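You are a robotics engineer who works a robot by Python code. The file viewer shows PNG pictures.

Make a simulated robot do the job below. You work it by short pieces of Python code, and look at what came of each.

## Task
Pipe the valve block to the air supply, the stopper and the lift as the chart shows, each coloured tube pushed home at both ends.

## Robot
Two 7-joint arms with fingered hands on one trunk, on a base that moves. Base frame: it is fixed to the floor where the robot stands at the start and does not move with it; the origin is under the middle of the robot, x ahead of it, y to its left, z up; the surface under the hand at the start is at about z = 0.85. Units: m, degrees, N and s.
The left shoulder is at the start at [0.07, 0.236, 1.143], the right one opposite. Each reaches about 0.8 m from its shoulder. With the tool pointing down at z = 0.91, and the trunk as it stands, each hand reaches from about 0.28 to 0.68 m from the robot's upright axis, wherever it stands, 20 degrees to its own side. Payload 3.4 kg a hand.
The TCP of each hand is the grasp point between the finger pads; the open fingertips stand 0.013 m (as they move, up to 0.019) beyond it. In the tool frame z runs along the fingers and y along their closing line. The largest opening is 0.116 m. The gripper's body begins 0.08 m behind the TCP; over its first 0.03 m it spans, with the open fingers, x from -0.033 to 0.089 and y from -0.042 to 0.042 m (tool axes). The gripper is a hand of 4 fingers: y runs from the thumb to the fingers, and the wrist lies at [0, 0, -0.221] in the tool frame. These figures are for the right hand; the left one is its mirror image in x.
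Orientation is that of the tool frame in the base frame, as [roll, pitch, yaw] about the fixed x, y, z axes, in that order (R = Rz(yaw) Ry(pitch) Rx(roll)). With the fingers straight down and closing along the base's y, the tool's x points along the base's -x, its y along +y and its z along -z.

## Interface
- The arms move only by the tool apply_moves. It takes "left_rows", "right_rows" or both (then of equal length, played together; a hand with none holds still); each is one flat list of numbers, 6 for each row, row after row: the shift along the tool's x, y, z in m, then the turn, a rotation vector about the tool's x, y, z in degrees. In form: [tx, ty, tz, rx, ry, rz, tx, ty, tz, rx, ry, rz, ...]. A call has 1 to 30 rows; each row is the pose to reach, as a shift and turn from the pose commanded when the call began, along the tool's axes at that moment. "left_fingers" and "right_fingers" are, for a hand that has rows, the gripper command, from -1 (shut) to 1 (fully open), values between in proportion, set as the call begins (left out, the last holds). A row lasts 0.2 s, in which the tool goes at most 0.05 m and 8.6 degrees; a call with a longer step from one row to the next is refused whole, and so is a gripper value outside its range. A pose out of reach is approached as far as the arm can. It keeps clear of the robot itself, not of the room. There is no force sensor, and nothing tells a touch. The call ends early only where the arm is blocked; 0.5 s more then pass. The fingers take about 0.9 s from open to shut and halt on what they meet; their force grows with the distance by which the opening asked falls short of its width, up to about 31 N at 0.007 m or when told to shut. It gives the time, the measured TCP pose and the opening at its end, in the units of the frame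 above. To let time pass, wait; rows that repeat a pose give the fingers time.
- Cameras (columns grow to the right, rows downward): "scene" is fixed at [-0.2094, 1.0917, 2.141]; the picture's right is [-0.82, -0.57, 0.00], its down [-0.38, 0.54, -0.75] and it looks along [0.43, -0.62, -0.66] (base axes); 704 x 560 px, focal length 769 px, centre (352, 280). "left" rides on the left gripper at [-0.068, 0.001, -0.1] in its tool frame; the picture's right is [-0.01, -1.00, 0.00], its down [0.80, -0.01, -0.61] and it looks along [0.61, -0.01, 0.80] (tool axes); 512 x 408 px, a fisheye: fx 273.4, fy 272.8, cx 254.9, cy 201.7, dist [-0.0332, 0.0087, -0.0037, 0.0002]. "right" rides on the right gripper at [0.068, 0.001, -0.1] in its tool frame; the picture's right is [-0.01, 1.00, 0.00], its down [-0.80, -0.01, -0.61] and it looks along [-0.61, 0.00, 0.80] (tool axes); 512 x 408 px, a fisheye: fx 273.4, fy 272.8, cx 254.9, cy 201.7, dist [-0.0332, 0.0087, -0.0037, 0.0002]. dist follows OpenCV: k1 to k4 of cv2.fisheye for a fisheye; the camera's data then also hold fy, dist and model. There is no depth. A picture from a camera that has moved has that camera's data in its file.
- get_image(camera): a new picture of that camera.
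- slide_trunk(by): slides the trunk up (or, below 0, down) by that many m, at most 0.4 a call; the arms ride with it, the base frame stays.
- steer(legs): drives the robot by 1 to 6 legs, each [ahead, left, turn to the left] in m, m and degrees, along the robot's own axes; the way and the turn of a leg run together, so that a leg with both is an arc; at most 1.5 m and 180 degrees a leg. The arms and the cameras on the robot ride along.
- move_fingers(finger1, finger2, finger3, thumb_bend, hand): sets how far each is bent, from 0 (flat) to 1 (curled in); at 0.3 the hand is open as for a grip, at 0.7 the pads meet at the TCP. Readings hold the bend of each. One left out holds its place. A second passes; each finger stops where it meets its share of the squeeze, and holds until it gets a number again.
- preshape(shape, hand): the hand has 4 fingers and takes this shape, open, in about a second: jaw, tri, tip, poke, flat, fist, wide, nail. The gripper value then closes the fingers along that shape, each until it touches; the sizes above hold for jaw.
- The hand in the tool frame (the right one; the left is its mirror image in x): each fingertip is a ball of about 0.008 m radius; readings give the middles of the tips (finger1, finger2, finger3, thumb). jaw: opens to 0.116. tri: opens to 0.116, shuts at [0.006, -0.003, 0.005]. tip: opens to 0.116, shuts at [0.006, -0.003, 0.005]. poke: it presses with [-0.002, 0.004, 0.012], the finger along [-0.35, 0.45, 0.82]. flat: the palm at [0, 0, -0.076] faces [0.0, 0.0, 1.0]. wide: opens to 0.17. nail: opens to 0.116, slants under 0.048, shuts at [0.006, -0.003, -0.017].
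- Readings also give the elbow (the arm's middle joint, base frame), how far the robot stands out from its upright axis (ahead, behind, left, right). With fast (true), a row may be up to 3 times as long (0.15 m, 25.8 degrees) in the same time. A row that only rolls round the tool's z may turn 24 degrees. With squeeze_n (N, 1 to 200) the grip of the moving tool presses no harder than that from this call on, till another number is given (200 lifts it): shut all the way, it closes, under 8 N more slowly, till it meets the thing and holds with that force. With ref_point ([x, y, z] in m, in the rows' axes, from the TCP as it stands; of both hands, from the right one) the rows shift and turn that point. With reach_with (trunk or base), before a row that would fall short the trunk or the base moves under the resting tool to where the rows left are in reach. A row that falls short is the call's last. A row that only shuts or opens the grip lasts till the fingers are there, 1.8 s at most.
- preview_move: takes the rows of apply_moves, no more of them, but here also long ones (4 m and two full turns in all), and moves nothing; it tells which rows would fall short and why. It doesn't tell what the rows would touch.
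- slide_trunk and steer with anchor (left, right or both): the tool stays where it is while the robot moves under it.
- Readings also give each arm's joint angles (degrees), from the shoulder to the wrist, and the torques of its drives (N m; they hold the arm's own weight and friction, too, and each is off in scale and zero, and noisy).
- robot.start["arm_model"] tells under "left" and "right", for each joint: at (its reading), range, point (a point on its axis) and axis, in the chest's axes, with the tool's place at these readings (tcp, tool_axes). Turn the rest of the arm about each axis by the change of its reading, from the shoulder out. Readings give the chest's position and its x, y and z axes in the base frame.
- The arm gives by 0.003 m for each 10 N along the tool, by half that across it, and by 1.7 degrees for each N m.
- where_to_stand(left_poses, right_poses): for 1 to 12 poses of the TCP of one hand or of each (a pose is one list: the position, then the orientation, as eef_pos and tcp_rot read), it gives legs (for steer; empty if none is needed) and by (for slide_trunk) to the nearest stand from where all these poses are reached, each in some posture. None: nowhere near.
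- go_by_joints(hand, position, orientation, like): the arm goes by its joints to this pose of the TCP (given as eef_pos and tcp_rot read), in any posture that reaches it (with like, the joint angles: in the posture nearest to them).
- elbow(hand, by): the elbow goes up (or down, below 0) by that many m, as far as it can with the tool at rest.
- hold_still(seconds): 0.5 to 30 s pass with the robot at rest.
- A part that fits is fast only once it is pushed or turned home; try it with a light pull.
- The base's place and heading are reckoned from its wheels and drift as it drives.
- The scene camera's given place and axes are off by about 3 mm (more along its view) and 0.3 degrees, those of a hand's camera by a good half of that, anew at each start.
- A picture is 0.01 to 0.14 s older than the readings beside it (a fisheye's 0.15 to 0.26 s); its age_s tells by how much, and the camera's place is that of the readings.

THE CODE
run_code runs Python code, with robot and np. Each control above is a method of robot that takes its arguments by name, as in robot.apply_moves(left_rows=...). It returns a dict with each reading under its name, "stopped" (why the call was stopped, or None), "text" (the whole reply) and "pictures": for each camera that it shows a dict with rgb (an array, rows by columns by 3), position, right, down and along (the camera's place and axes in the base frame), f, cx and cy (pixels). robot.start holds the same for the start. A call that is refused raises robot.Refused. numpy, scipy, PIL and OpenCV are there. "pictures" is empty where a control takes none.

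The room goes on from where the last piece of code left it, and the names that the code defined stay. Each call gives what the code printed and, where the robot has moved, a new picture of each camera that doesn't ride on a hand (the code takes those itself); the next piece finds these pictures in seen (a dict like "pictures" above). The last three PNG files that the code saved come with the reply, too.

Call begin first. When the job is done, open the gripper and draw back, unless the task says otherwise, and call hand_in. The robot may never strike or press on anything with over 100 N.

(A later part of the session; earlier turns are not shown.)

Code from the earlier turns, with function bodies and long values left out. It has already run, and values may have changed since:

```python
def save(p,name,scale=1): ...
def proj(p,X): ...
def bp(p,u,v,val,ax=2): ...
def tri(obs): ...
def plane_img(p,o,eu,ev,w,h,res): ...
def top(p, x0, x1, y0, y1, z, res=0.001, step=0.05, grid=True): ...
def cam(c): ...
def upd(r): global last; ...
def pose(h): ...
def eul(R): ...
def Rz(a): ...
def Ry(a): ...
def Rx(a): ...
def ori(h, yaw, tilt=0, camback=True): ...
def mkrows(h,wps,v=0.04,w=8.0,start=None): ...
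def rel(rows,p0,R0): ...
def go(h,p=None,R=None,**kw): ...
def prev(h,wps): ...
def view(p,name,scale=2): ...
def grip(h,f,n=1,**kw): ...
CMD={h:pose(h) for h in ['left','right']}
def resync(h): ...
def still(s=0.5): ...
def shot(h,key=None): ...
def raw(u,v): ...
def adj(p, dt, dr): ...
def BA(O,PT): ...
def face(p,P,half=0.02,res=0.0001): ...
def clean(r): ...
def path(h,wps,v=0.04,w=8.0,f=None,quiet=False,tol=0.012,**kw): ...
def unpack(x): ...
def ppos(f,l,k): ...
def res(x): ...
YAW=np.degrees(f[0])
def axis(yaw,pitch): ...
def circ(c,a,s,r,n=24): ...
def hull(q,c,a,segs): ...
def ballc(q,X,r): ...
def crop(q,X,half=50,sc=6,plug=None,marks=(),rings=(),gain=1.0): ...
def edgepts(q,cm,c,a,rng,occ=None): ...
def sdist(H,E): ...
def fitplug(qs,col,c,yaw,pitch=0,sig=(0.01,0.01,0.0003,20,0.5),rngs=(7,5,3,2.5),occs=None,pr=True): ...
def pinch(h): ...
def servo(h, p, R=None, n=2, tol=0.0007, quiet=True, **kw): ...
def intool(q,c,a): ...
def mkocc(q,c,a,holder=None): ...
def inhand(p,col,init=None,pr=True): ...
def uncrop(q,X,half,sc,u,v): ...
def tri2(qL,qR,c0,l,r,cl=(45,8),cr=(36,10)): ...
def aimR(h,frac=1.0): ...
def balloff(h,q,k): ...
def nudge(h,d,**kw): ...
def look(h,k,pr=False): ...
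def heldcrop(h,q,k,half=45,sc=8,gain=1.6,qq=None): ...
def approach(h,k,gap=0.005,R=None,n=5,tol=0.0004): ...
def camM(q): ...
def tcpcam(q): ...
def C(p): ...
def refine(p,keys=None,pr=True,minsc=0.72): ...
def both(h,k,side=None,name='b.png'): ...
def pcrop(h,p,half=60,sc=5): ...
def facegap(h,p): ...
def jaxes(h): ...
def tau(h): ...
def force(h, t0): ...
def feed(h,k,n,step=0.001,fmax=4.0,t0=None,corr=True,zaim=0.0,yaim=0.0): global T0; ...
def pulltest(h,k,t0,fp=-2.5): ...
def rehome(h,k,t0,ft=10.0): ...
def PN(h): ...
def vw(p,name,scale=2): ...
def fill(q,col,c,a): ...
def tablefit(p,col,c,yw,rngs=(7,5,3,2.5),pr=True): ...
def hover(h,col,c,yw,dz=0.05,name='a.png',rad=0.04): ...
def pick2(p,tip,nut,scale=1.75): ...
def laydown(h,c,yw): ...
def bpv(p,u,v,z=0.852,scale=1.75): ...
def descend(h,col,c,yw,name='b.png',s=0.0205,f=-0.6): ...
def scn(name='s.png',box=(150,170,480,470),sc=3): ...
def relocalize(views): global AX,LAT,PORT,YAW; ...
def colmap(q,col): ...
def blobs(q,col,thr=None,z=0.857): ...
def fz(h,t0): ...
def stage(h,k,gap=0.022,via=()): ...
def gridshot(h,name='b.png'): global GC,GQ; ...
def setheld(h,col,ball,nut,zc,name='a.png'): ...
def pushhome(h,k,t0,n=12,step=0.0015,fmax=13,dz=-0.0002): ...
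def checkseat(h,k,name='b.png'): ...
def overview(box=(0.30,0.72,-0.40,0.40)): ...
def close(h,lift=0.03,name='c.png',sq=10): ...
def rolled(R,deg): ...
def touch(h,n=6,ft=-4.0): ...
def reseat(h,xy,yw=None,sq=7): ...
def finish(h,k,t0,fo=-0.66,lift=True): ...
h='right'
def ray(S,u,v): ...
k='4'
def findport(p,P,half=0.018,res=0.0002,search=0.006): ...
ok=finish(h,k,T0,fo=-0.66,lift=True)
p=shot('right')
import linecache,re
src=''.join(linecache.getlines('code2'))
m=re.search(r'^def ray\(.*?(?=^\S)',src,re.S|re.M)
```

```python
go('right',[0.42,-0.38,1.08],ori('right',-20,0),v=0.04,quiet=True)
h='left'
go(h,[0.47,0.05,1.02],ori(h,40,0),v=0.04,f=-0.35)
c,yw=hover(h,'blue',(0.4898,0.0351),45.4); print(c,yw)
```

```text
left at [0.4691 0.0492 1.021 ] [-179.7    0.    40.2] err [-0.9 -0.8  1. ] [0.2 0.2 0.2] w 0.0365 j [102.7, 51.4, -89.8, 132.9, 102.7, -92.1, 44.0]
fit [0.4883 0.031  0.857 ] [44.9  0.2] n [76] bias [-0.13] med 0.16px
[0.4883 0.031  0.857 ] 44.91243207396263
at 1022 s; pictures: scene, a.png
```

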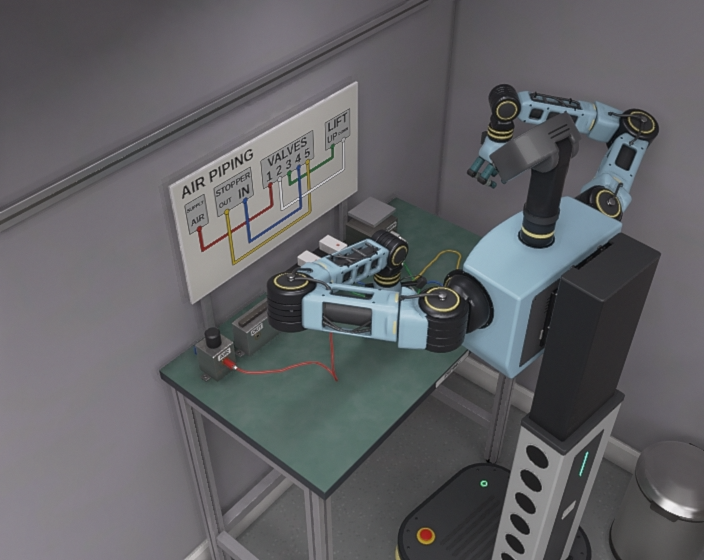

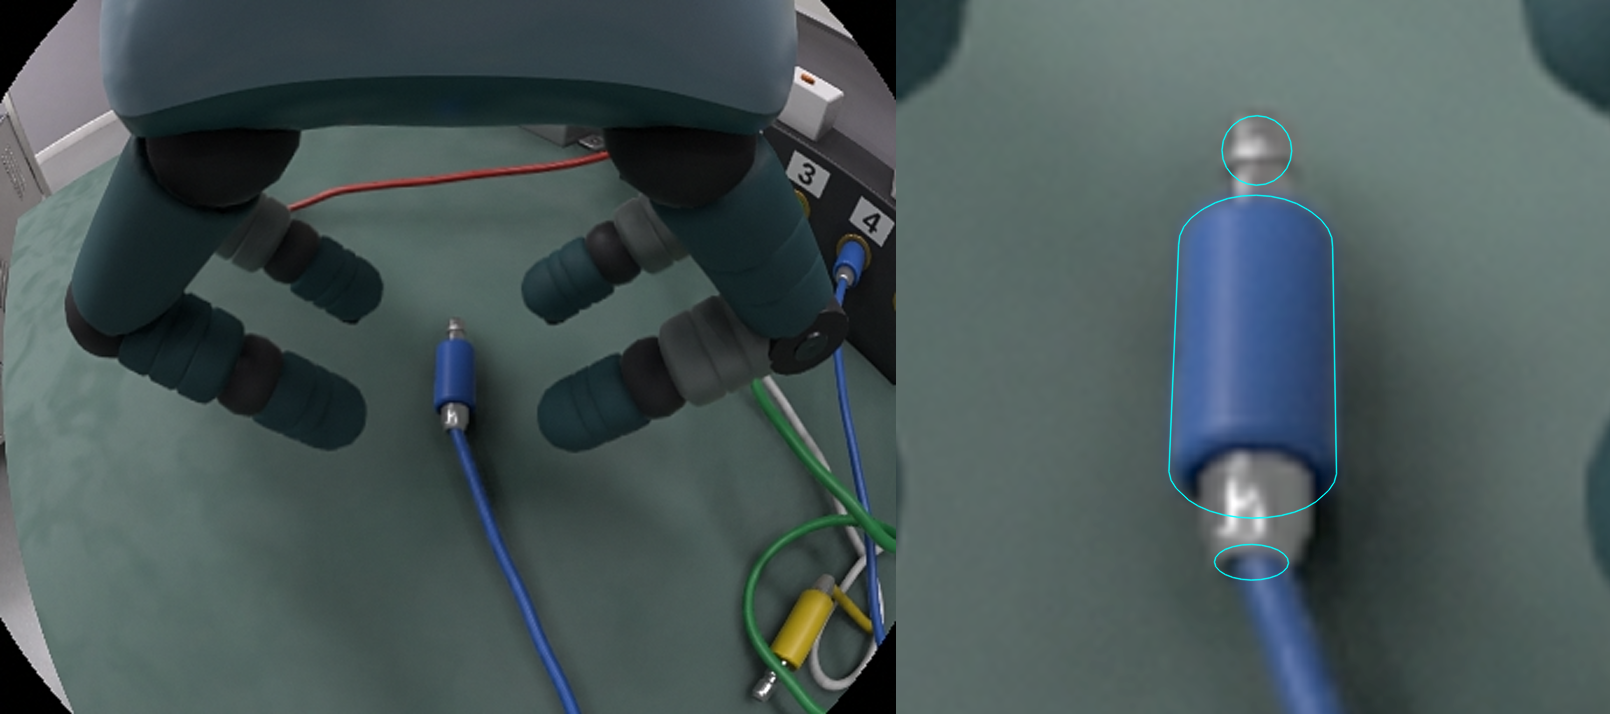

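```python
c,yw=descend(h,'blue',c,yw,s=0.0205,f=-0.6); touch(h)
p=shot(h); save(pcrop(h,p,70,5),'c.png')
```

```text
left servo err [-0.7  0.6 -0.7] cmd-p [-1.8  1.4  0.1]
fit [0.4888 0.0298 0.857 ] [45.5  0.1] n [93] bias [-0.65] med 0.25px
 in tool [ 20.8   0.2 -12.2] yaw -0.1 z 0.8445 cmd 0.8453
 in tool [ 21.4   0.4 -13.2] yaw 0.2 z 0.8437 cmd 0.8437
  z 0.8430 cmd 0.8427 F [-0.1 -0.1  0.2]
  z 0.8414 cmd 0.8417 F [-0.  -0.   0.7]
  z 0.8412 cmd 0.8407 F [-0.2 -0.2 -0.4]
  z 0.8415 cmd 0.8397 F [-0.4  0.2 -3.2]
  z 0.8416 cmd 0.8387 F [ -0.1  -0.9 -10.7]
at 1034 s; pictures: scene, b.png, c.png
```

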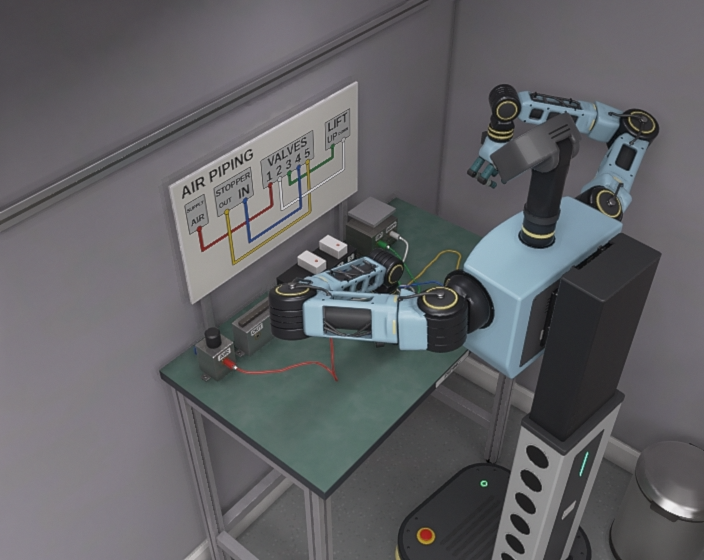

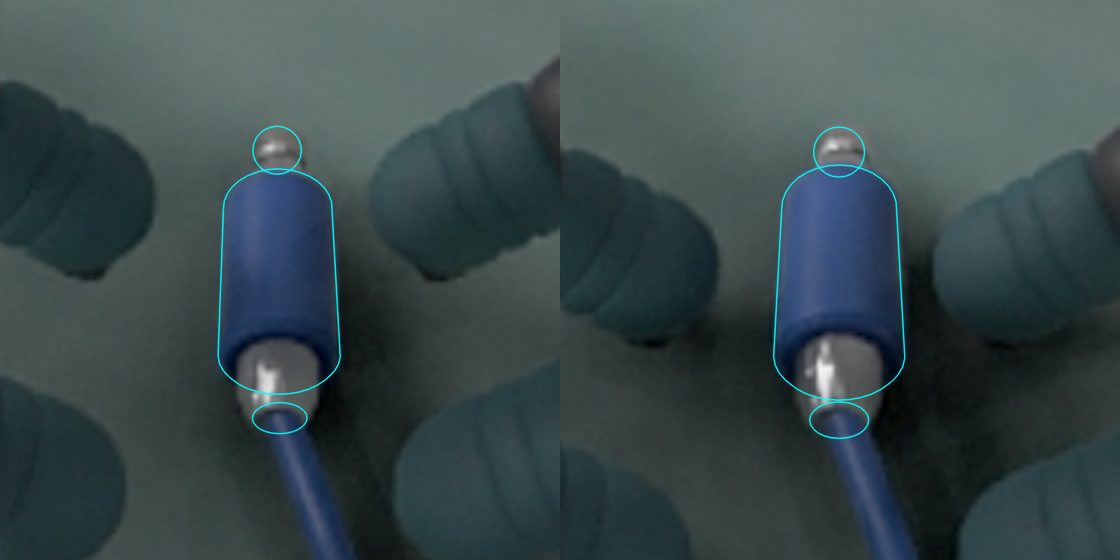

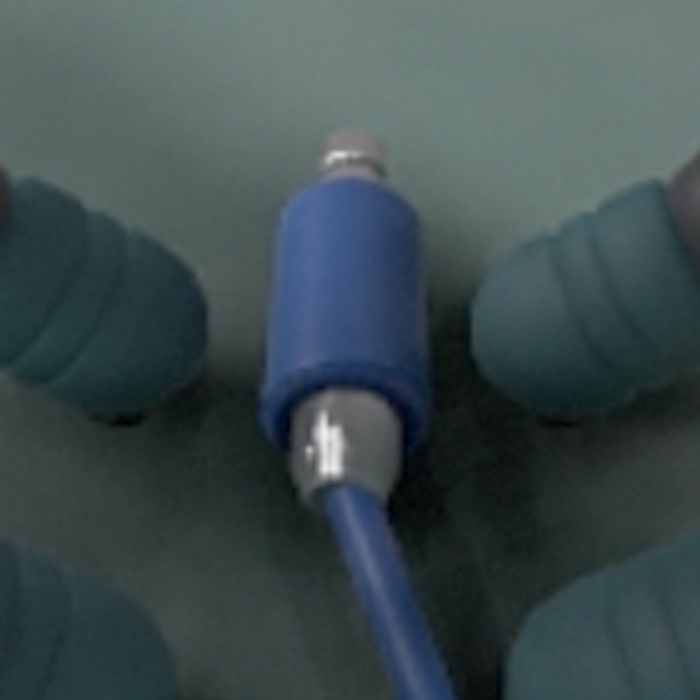

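```python
nudge(h,[0,0,0.0006]); p=close(h,lift=0.03,sq=7)
path(h,[([0.48,0.03,1.0],ori(h,40,0)),([0.53,0.10,1.02],ori(h,20,0))],v=0.03,w=6)
p=shot(h); vw(p,'a.png',1.75); pr_=shot('right'); vw(pr_,'b.png',1.75)
```

```text
[[-0.0194, 0.0067, -0.0183], [0.0185, 0.012, -0.0175], [0.0184, -0.0137, -0.0183], [-0.0187, -0.007, -0.0177]]
[ 0.0185  0.012  -0.0175  0.0184 -0.0137 -0.0183]
left at [0.5299 0.0979 1.0208] [-179.8    0.3   20.1] err [-0.1 -2.1  0.8] [0.1 0.4 0.1] w 0.002 j [100.8, 60.7, -90.5, 125.5, 99.7, -94.2, 7.4]
at 1043 s; pictures: scene, c.png, a.png, b.png
```

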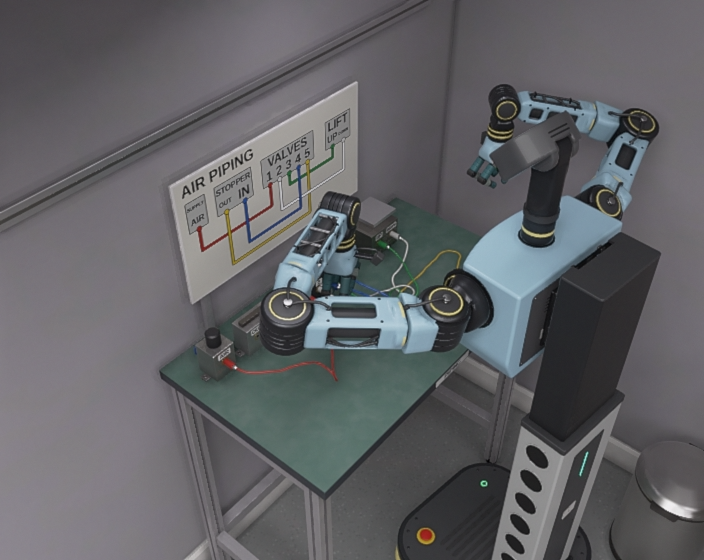

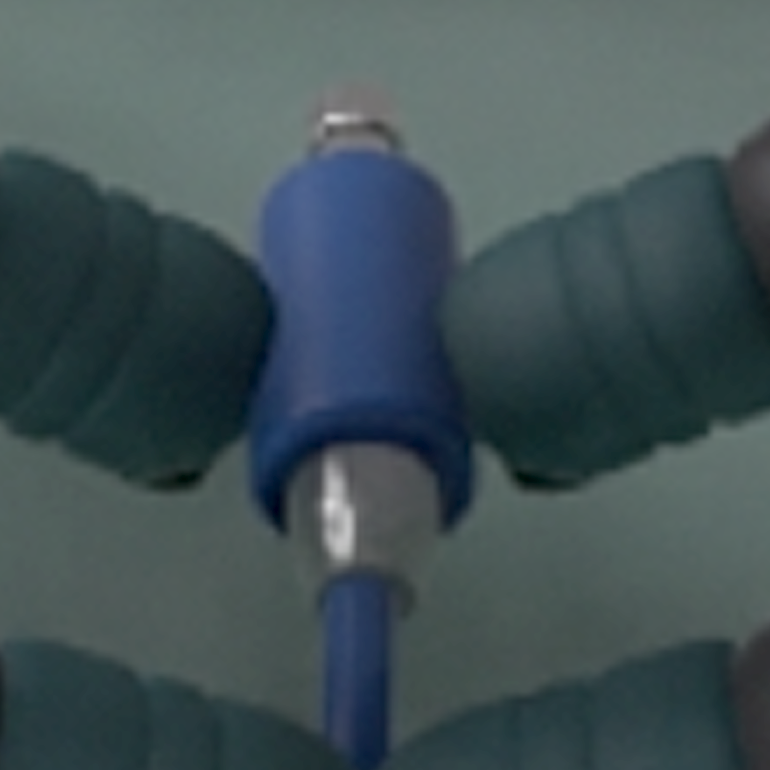

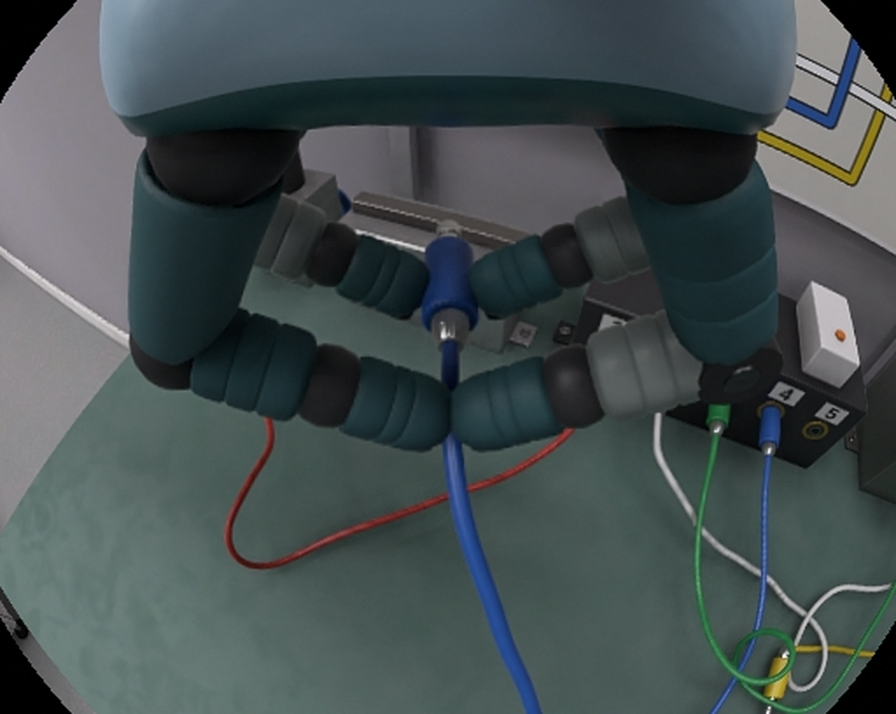

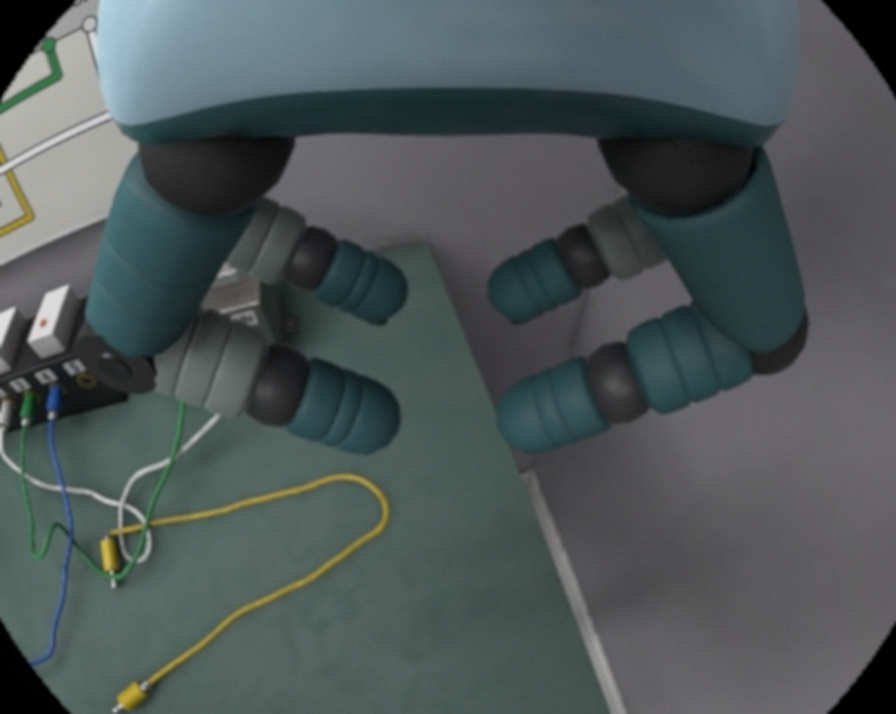

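```python
k='IN'
p=stage(h,k,via=[([0.60,0.15,0.97],ori(h,YAW,0))]); vw(p,'a.png',1.75)
```

```text
left at [0.6092 0.1523 0.8784] [180.    0.2  -4.2] err [ 0.5  0.4 -1.4] [0.  0.2 0.4] w 0.002 j [84.4, 61.9, -98.8, 108.0, 83.2, -77.8, -35.1]
refine left ['IN', '2'] [ 0.27 -0.7   0.75  0.05  0.08  0.08] [-0.   0.   0.1 -0.1]
[-0.0194  0.0067 -0.0183  0.0187  0.0109 -0.0179  0.0184 -0.0137 -0.0183 -0.0191 -0.0064 -0.0167]
at 1046 s; pictures: scene, b.png, a.png
```

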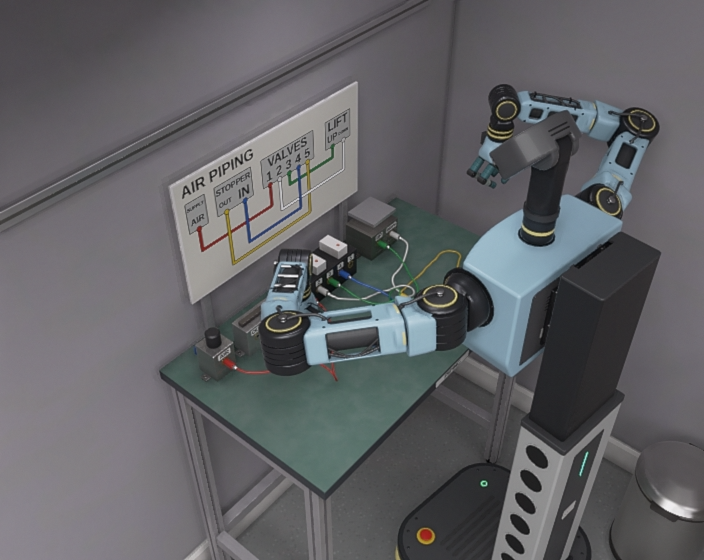

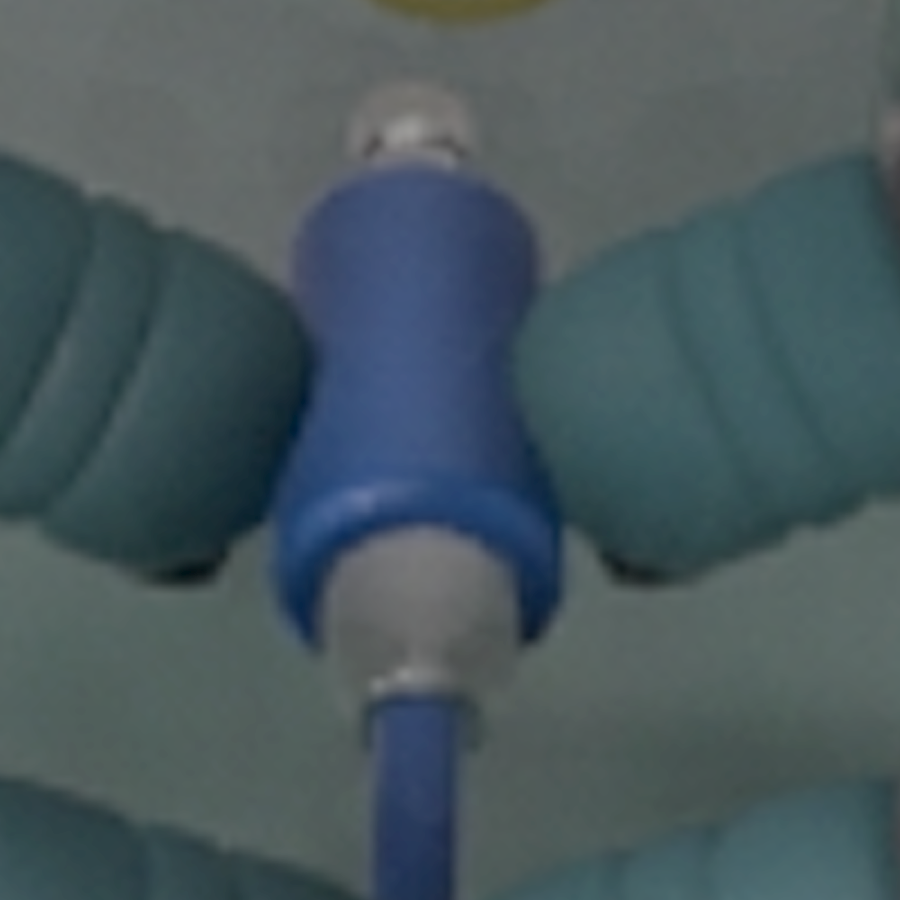

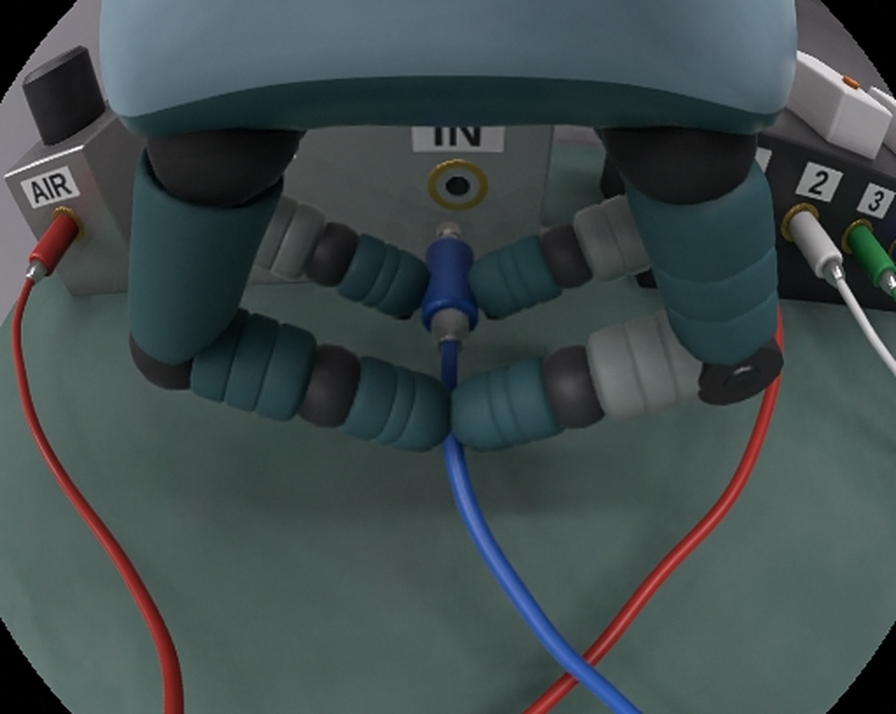

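```python
setheld(h,'blue',(411,140),(416,718),-0.0154)
Rn=rolled(aimR(h,1.0),0)
p,q,o=approach(h,k,0.0035,Rn,n=5,tol=0.00035)
save(heldcrop(h,q,k,45,8),'c.png')
if abs(o[1])<0.0006 and abs(o[2])<0.0006 and q.get('nports'):
    p,q,o,F=feed(h,k,8,step=0.0014,fmax=3.6)
    save(heldcrop(h,q,k,45,8),'b.png')
```

```text
centre [21.2 -1.9] yaw, nose-down [-0.9  2.5]
 off [-6.59 -0.85 -1.09]
 off [-4.15  0.29 -0.62]
 off [-3.41 -0.04  0.87]
 off [-3.6  -0.27  0.25]
  off [-2.62 -0.47  0.75] F [-0.1  0. ] ['IN', '2'] w 24.6
  off [ 0.25 -0.58 -0.77] F [-0.2  0.2] ['IN', '2'] w 24.6
  off [ 0.5  -0.04 -0.07] F [-0.1 -0. ] ['IN', '2'] w 24.6
  off [ 2.38 -0.26  0.49] F [ 0.5 -0.2] ['IN', '2'] w 24.6
  off [ 3.04 -0.46  0.01] F [ 1.1 -0.1] ['IN', '2'] w 24.6
  off [ 4.93 -0.32  0.46] F [2.5 0.2] ['IN', '2'] w 24.6
  off [ 5.43 -0.22 -0.08] F [3.4 0.4] ['IN', '2'] w 24.6
  off [ 7.11 -0.52  0.23] F [ 2.  -0.2] ['IN', '2'] w 24.6
at 1059 s; pictures: scene, a.png, c.png, b.png
```

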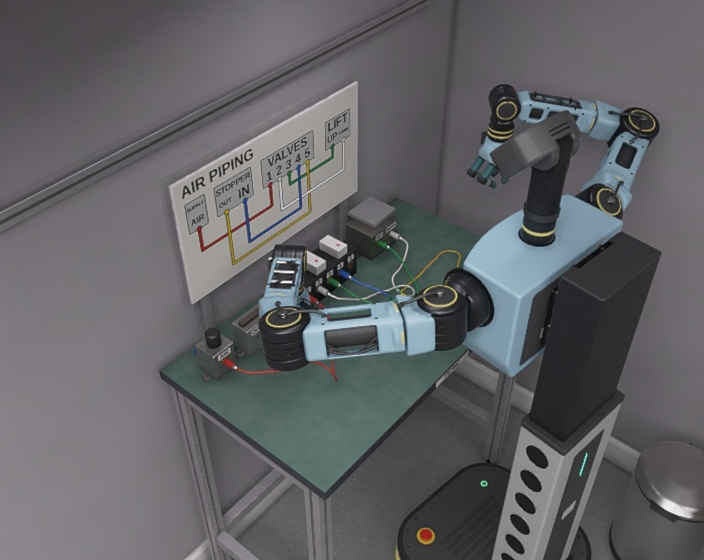

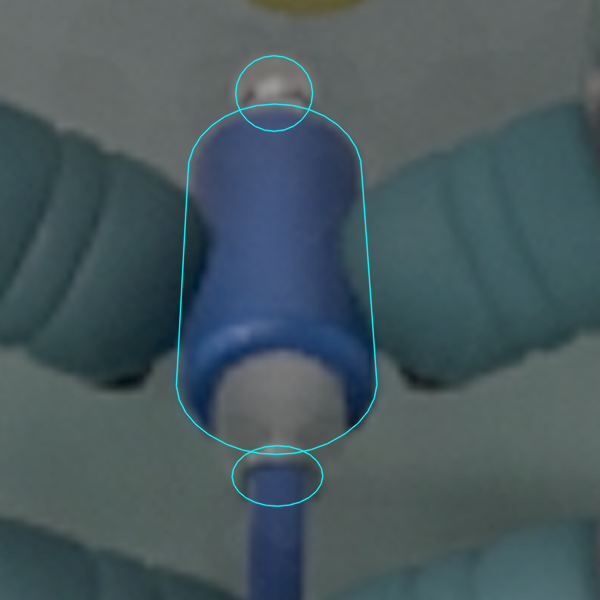

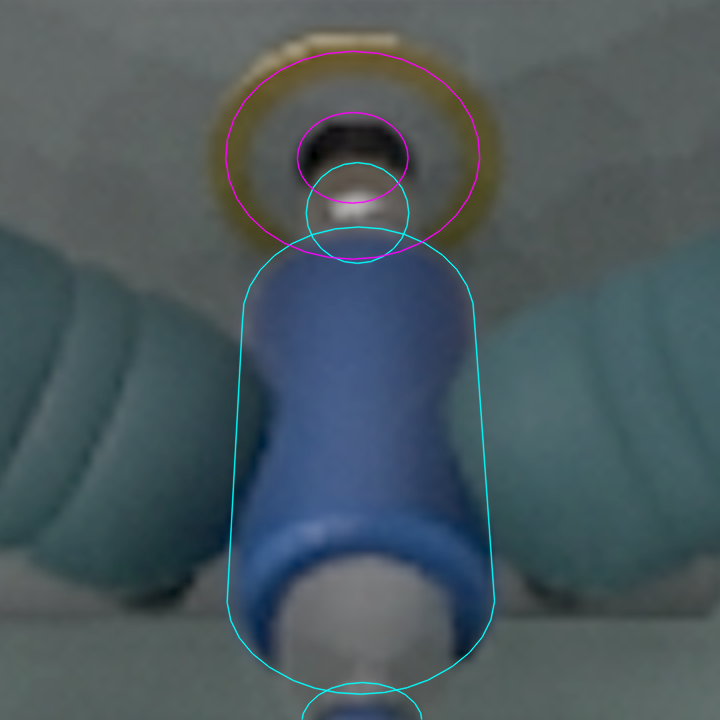

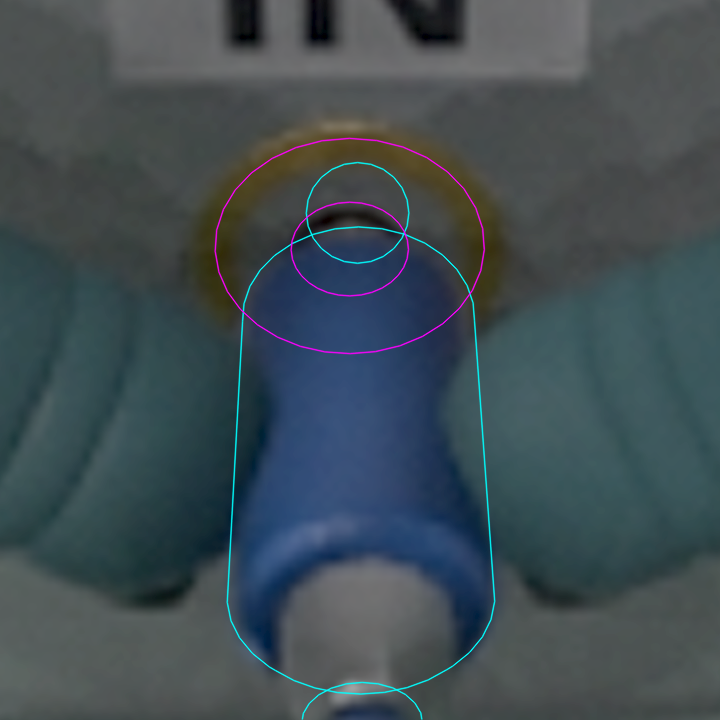

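```python
nudge(h,[0,0.0001,-0.0002],f=-1,squeeze_n=10)
p,q,o,F=pushhome(h,k,T0)
save(heldcrop(h,q,k,45,8),'b.png')
```

```text
off [ 7.58 -0.34  0.14] F [3.1 0.1] ['IN', '2'] w 24.8
  off [ 8.98 -0.59  0.05] F [5.2 0.2] ['IN', '2'] w 24.8
  off [ 9.84 -0.8  -0.31] F [6.9 0.3] ['IN', '2'] w 24.8
  off [10.39 -0.45 -0.21] F [8.  0.7] ['IN', '2'] w 24.8
  off [11.31 -0.58 -0.24] F [9.5 0.6] ['IN', '2'] w 24.8
  off [14.28 -0.33 -0.3 ] F [6.4 0.7] ['IN', '2'] w 24.8
  off [14.86 -0.31 -0.06] F [9.  0.7] ['IN', '2'] w 24.8
  off [14.96 -0.29 -0.07] F [10.5  0.2] ['IN', '2'] w 24.8
at 1068 s; pictures: scene, b.png
```

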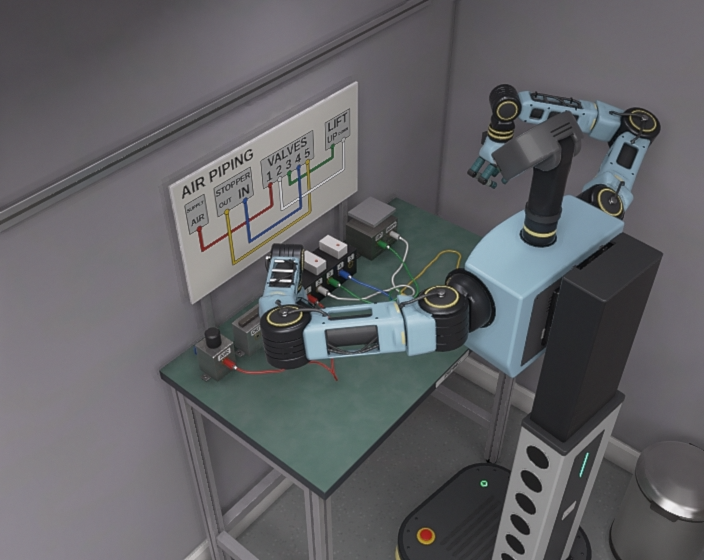

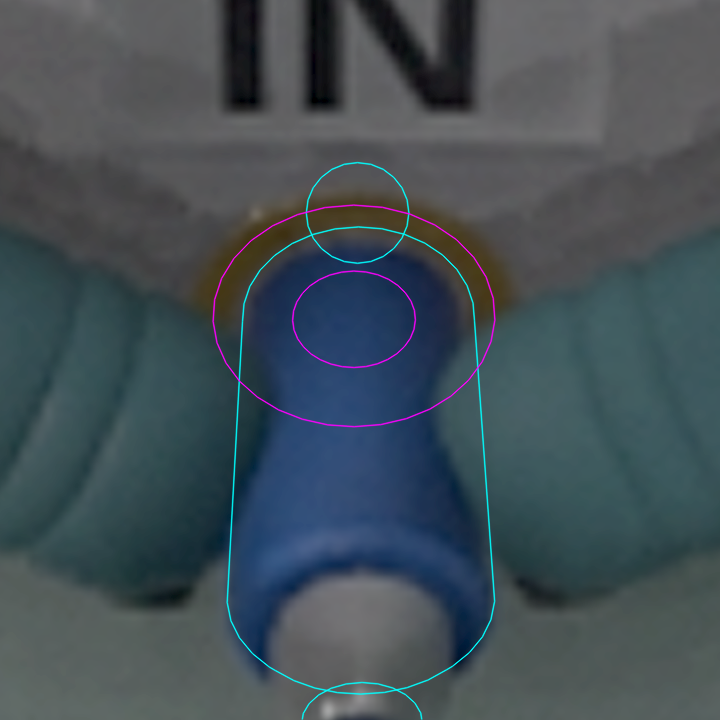

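```python
ok=finish(h,k,T0,fo=-0.6,lift=True); print(ok)
p,q=checkseat(h,k)
```

```text
end [15.34 -0.26 -0.26] [11.5  1.1]
  pull [14.51 -0.13 -0.09] F [2.8 0.4]
  pull [14.44 -0.17 -0.13] F [1.5 0.4]
  pull [13.88 -0.02 -0.36] F [-1.6  0.3]
  pull [13.69 -0.25 -0.64] F [-3.5 -0.6]
  home off [15.53 -0.32 -0.45] F [10.  1.]
  relaxed [14.77 -0.23 -0.3 ] [2.  0.9]
True
no ports
at 1082 s; pictures: scene, b.png
```

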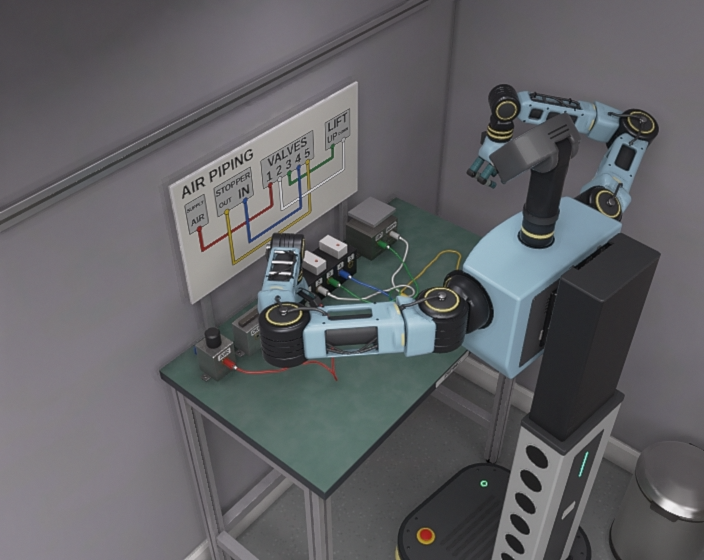

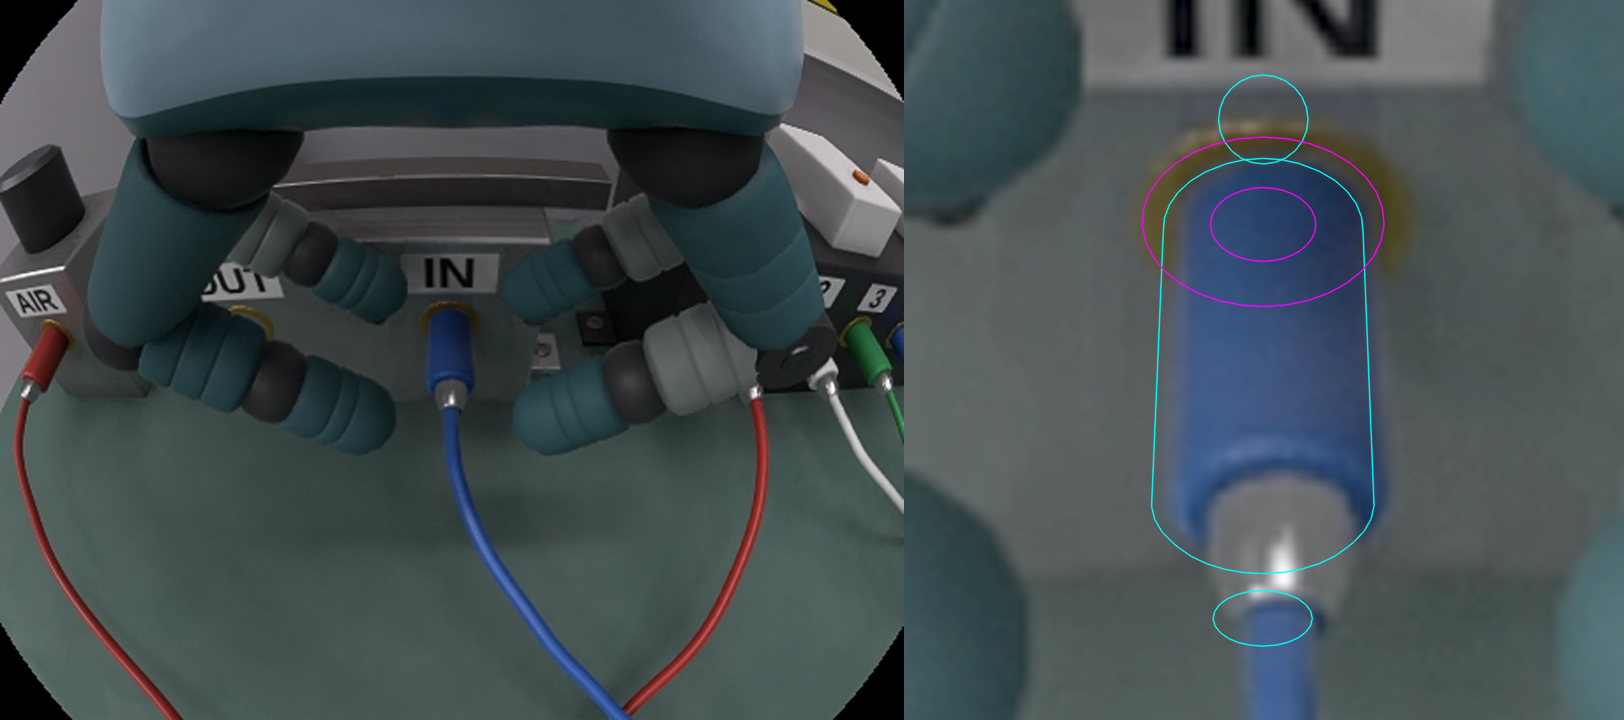

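```python
path(h,[(CMD[h][0]+[-0.03,0,0.08],ori(h,YAW,0)),([0.47,-0.10,0.99],ori(h,YAW,0))],v=0.035,quiet=True,f=0.7)
p1=shot(h); vw(p1,'a.png',1.75); save(crop(C(p1),np.array([0.505,-0.135,0.86]),75,6,gain=1.3),'b.png')
go(h,[0.47,-0.07,0.97],ori(h,-60,15),v=0.03)
p2=shot(h); save(crop(C(p2),np.array([0.505,-0.135,0.86]),75,6,gain=1.3),'c.png')
```

```text
left at [ 0.4706 -0.0725  0.9697] [-179.6  -15.2  -60.1] err [ 0.6 -2.5 -0.3] [ 0.  -0.4  0. ] w 0.0994 j [94.9, 34.4, -94.2, 129.1, 80.6, -76.2, -41.7]
at 1088 s; pictures: scene, a.png, b.png, c.png
```

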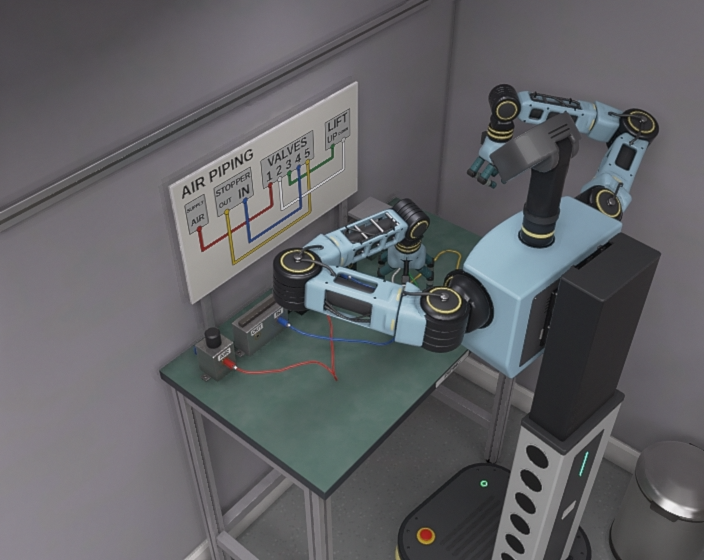

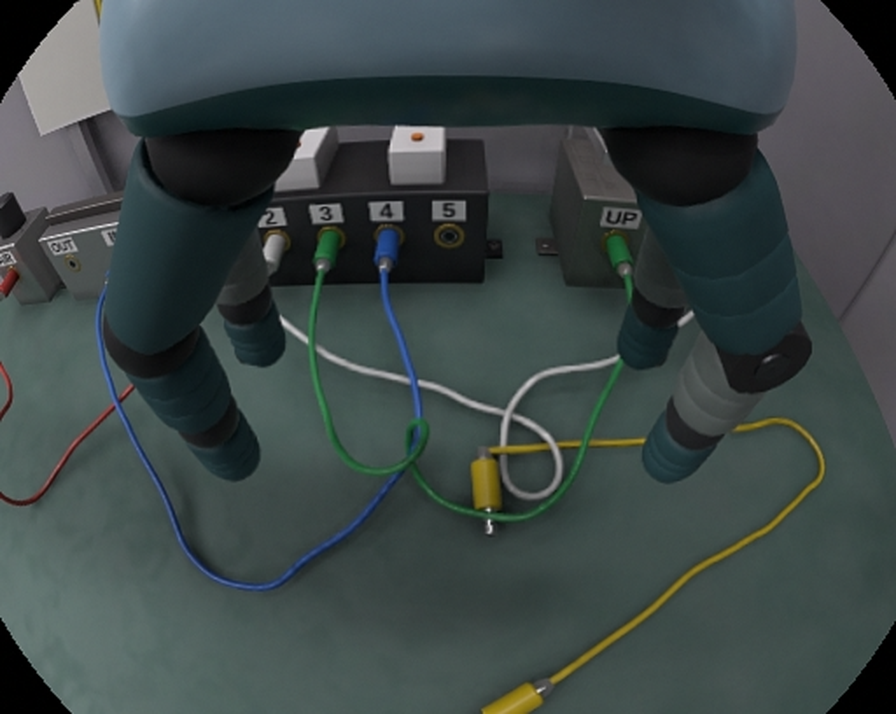

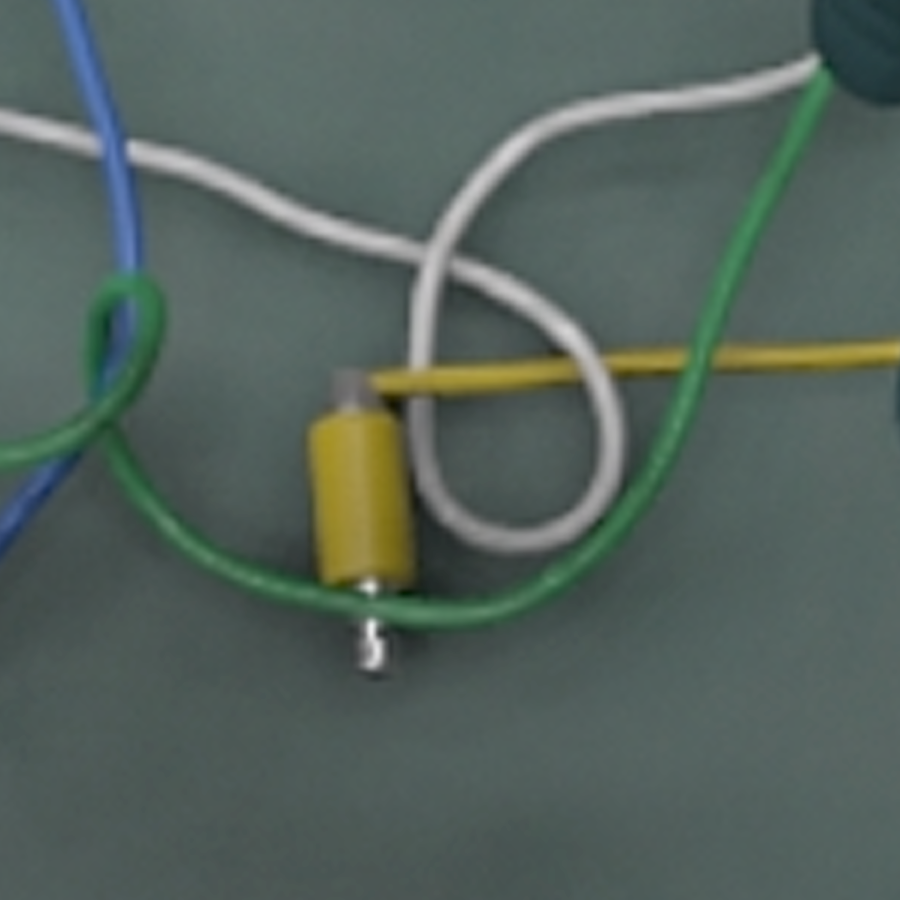

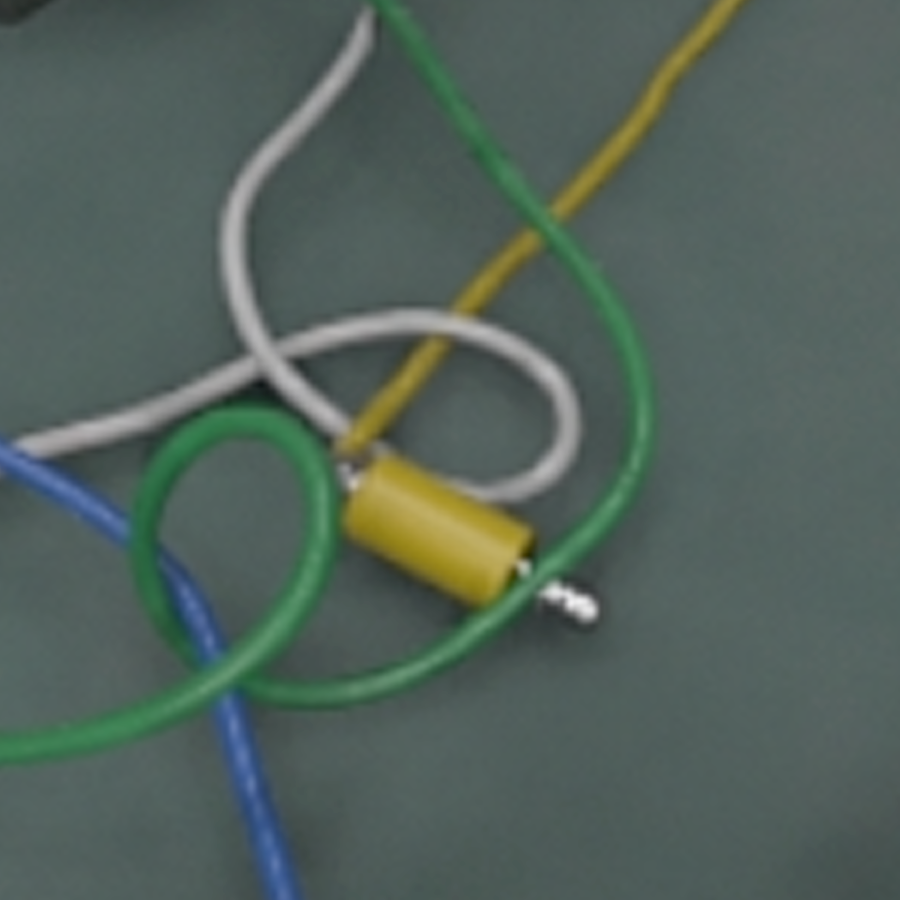

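```python
X0=np.array([0.505,-0.135,0.86]); q1,q2=C(p1),C(p2)
def tri(pts,poly):
    P2=np.array([uncrop(q2,X0,75,6,*a) for a in poly]); t=np.linspace(0,len(P2)-1,400); P2=np.stack([np.interp(t,np.arange(len(P2)),P2[:,i]) for i in range(2)],1)
    for a in pts:
        u=uncrop(q1,X0,75,6,*a); best=[]
        for z in np.arange(0.848,0.93,0.001):
            X=bp(q1,u[0],u[1],z); d=np.linalg.norm(P2-proj(q2,X),axis=1).min(); best.append((d,z,X))
        d=np.array([b[0] for b in best]); idx=[i for i in range(len(d)) if d[i]<0.7 and d[i]<=d[max(0,i-2):i+3].min()]
        print(a,[best[i][2].round(3) for i in idx])
print('B'); tri([(300,220),(470,270),(540,310),(592,365),(612,440),(590,515),(520,542)],[(20,445),(130,418),(270,358),(340,330),(420,319),(460,324),(520,352),(560,390),(568,430),(550,470),(500,492),(450,485)])
print('A'); tri([(420,385),(425,300),(450,230),(540,130),(700,97)],[(380,445),(320,405),(270,358),(240,300),(232,240),(250,180),(310,110),(370,20)])
print('G'); tri([(760,200),(700,360),(660,460),(560,575),(375,603),(200,545),(110,430)],[(390,10),(470,130),(550,220),(610,300),(640,390),(635,470),(590,540),(530,585),(440,660),(350,692),(240,688)])
print('Y'); tri([(390,385),(500,373),(650,360),(850,353)],[(345,445),(420,358),(480,285),(560,208),(640,122),(670,72),(735,0)])
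```

```text
B
(300, 220) [array([ 0.545, -0.115,  0.865])]
(470, 270) [array([ 0.537, -0.143,  0.859])]
(540, 310) [array([ 0.528, -0.153,  0.86 ])]
(592, 365) [array([ 0.517, -0.16 ,  0.86 ])]
(612, 440) [array([ 0.505, -0.162,  0.856])]
(590, 515) [array([ 0.496, -0.158,  0.849])]
(520, 542) []
A
(420, 385) [array([ 0.517, -0.132,  0.858])]
(425, 300) [array([ 0.531, -0.134,  0.86 ])]
(450, 230) [array([ 0.544, -0.14 ,  0.861])]
(540, 130) [array([ 0.558, -0.157,  0.867])]
(700, 97) [array([ 0.577, -0.195,  0.848])]
G
(760, 200) [array([ 0.533, -0.187,  0.88 ])]
(700, 360) [array([ 0.507, -0.171,  0.878])]
(660, 460) [array([ 0.493, -0.163,  0.875])]
(560, 575) [array([ 0.48 , -0.147,  0.868])]
(375, 603) [array([ 0.479, -0.12 ,  0.864]), array([ 0.469, -0.117,  0.895])]
(200, 545) [array([ 0.494, -0.096,  0.855])]
(110, 430) []
Y
(390, 385) [array([ 0.482, -0.117,  0.93 ])]
(500, 373) [array([ 0.492, -0.134,  0.911])]
(650, 360) [array([ 0.506, -0.162,  0.882]), array([ 0.482, -0.147,  0.93 ])]
(850, 353) [array([ 0.503, -0.193,  0.883]), array([ 0.501, -0.191,  0.888]), array([ 0.482, -0.172,  0.927])]
at 1088 s; pictures: none, as the robot has not moved
```

```python
go('left',[0.47,-0.03,0.99],ori('left',-65,15),v=0.03,quiet=True)
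h='right'
wps=[([0.46,-0.33,1.03],ori(h,30,0)),([0.513,-0.295,0.95],ori(h,90,0)),([0.513,-0.295,0.845],ori(h,90,0)),([0.50,-0.40,0.93],ori(h,90,0))]
r=prev(h,wps); print([ (j['range']) for j in robot.start['arm_model']['right']['joints']] if 'joints' in robot.start['arm_model']['right'] else robot.start['arm_model']['right'])
```

```text
every row is in reach
right fingertips at the last pose, as now bent (base frame): [[0.482, -0.417, 0.95], [0.482, -0.379, 0.949], [0.518, -0.379, 0.949], [0.517, -0.417, 0.949]]
{'at': [115.39, 22.94, -68.46, 98.31, 120.52, -115.14, -3.09], 'range': [[-66.0, 170.0], [-23.0, 147.0], [-147.0, 147.0], [2.0, 144.0], [-164.0, 164.0], [-115.0, 115.0], [-172.0, 172.0]], 'point': [[0.0672, -0.1702, 0.0001], [0.0672, -0.2371, 0.0001], [0.1354, -0.2691, 0.0326], [0.2993, -0.3192, 0.1225], [0.3282, -0.239, 0.1771], [0.3379, -0.0525, 0.265], [0.3381, -0.0525, 0.21]], 'axis': [[0.0, -1.0, -0.0009], [0.431, 0.0008, -0.9024], [0.831, -0.3902, 0.3965], [-0.53, -0.3387, 0.7774], [0.0471, 0.9036, 0.4258], [0.9985, -0.0539, 0.004], [0.0041, 0.0008, -1.0]], 'slides': [False, False, False, False, False, False, False], 'tcp': [0.3388, -0.0523, 0.0436], 'tool_axes': [[-1.0, -0.0001, -0.0041], [-0.0001, 1.0, 0.0008], [0.0041, 0.0008, -1.0]]}
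at 1089 s; pictures: scene
```

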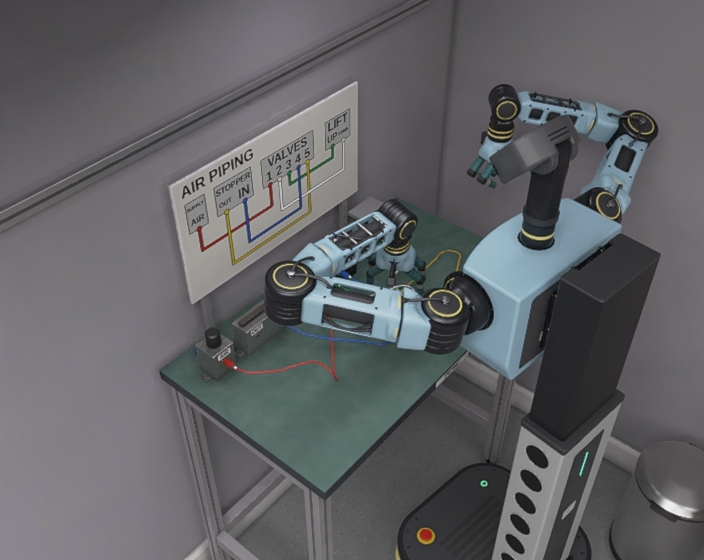

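```python
path(h,[([0.46,-0.33,1.03],ori(h,30,0)),([0.51,-0.29,0.97],ori(h,90,0)),([0.513,-0.29,0.92],ori(h,90,0))],v=0.03,f=-0.5)
p=shot(h); vw(p,'a.png',1.75); save(top(C(p),0.44,0.60,-0.38,-0.10,0.852,res=0.0003,step=0.02),'b.png')
pl=shot('left'); vw(pl,'c.png',1.75)
```

```text
right at [ 0.5123 -0.2896  0.9172] [-179.9    0.   -90.2] err [-0.7  0.4 -2.8] [-0.  -0.1 -0.2] w 0.0285 j [101.4, 49.2, -110.1, 110.2, 93.0, -76.5, -132.8]
at 1095 s; pictures: scene, a.png, b.png, c.png
```

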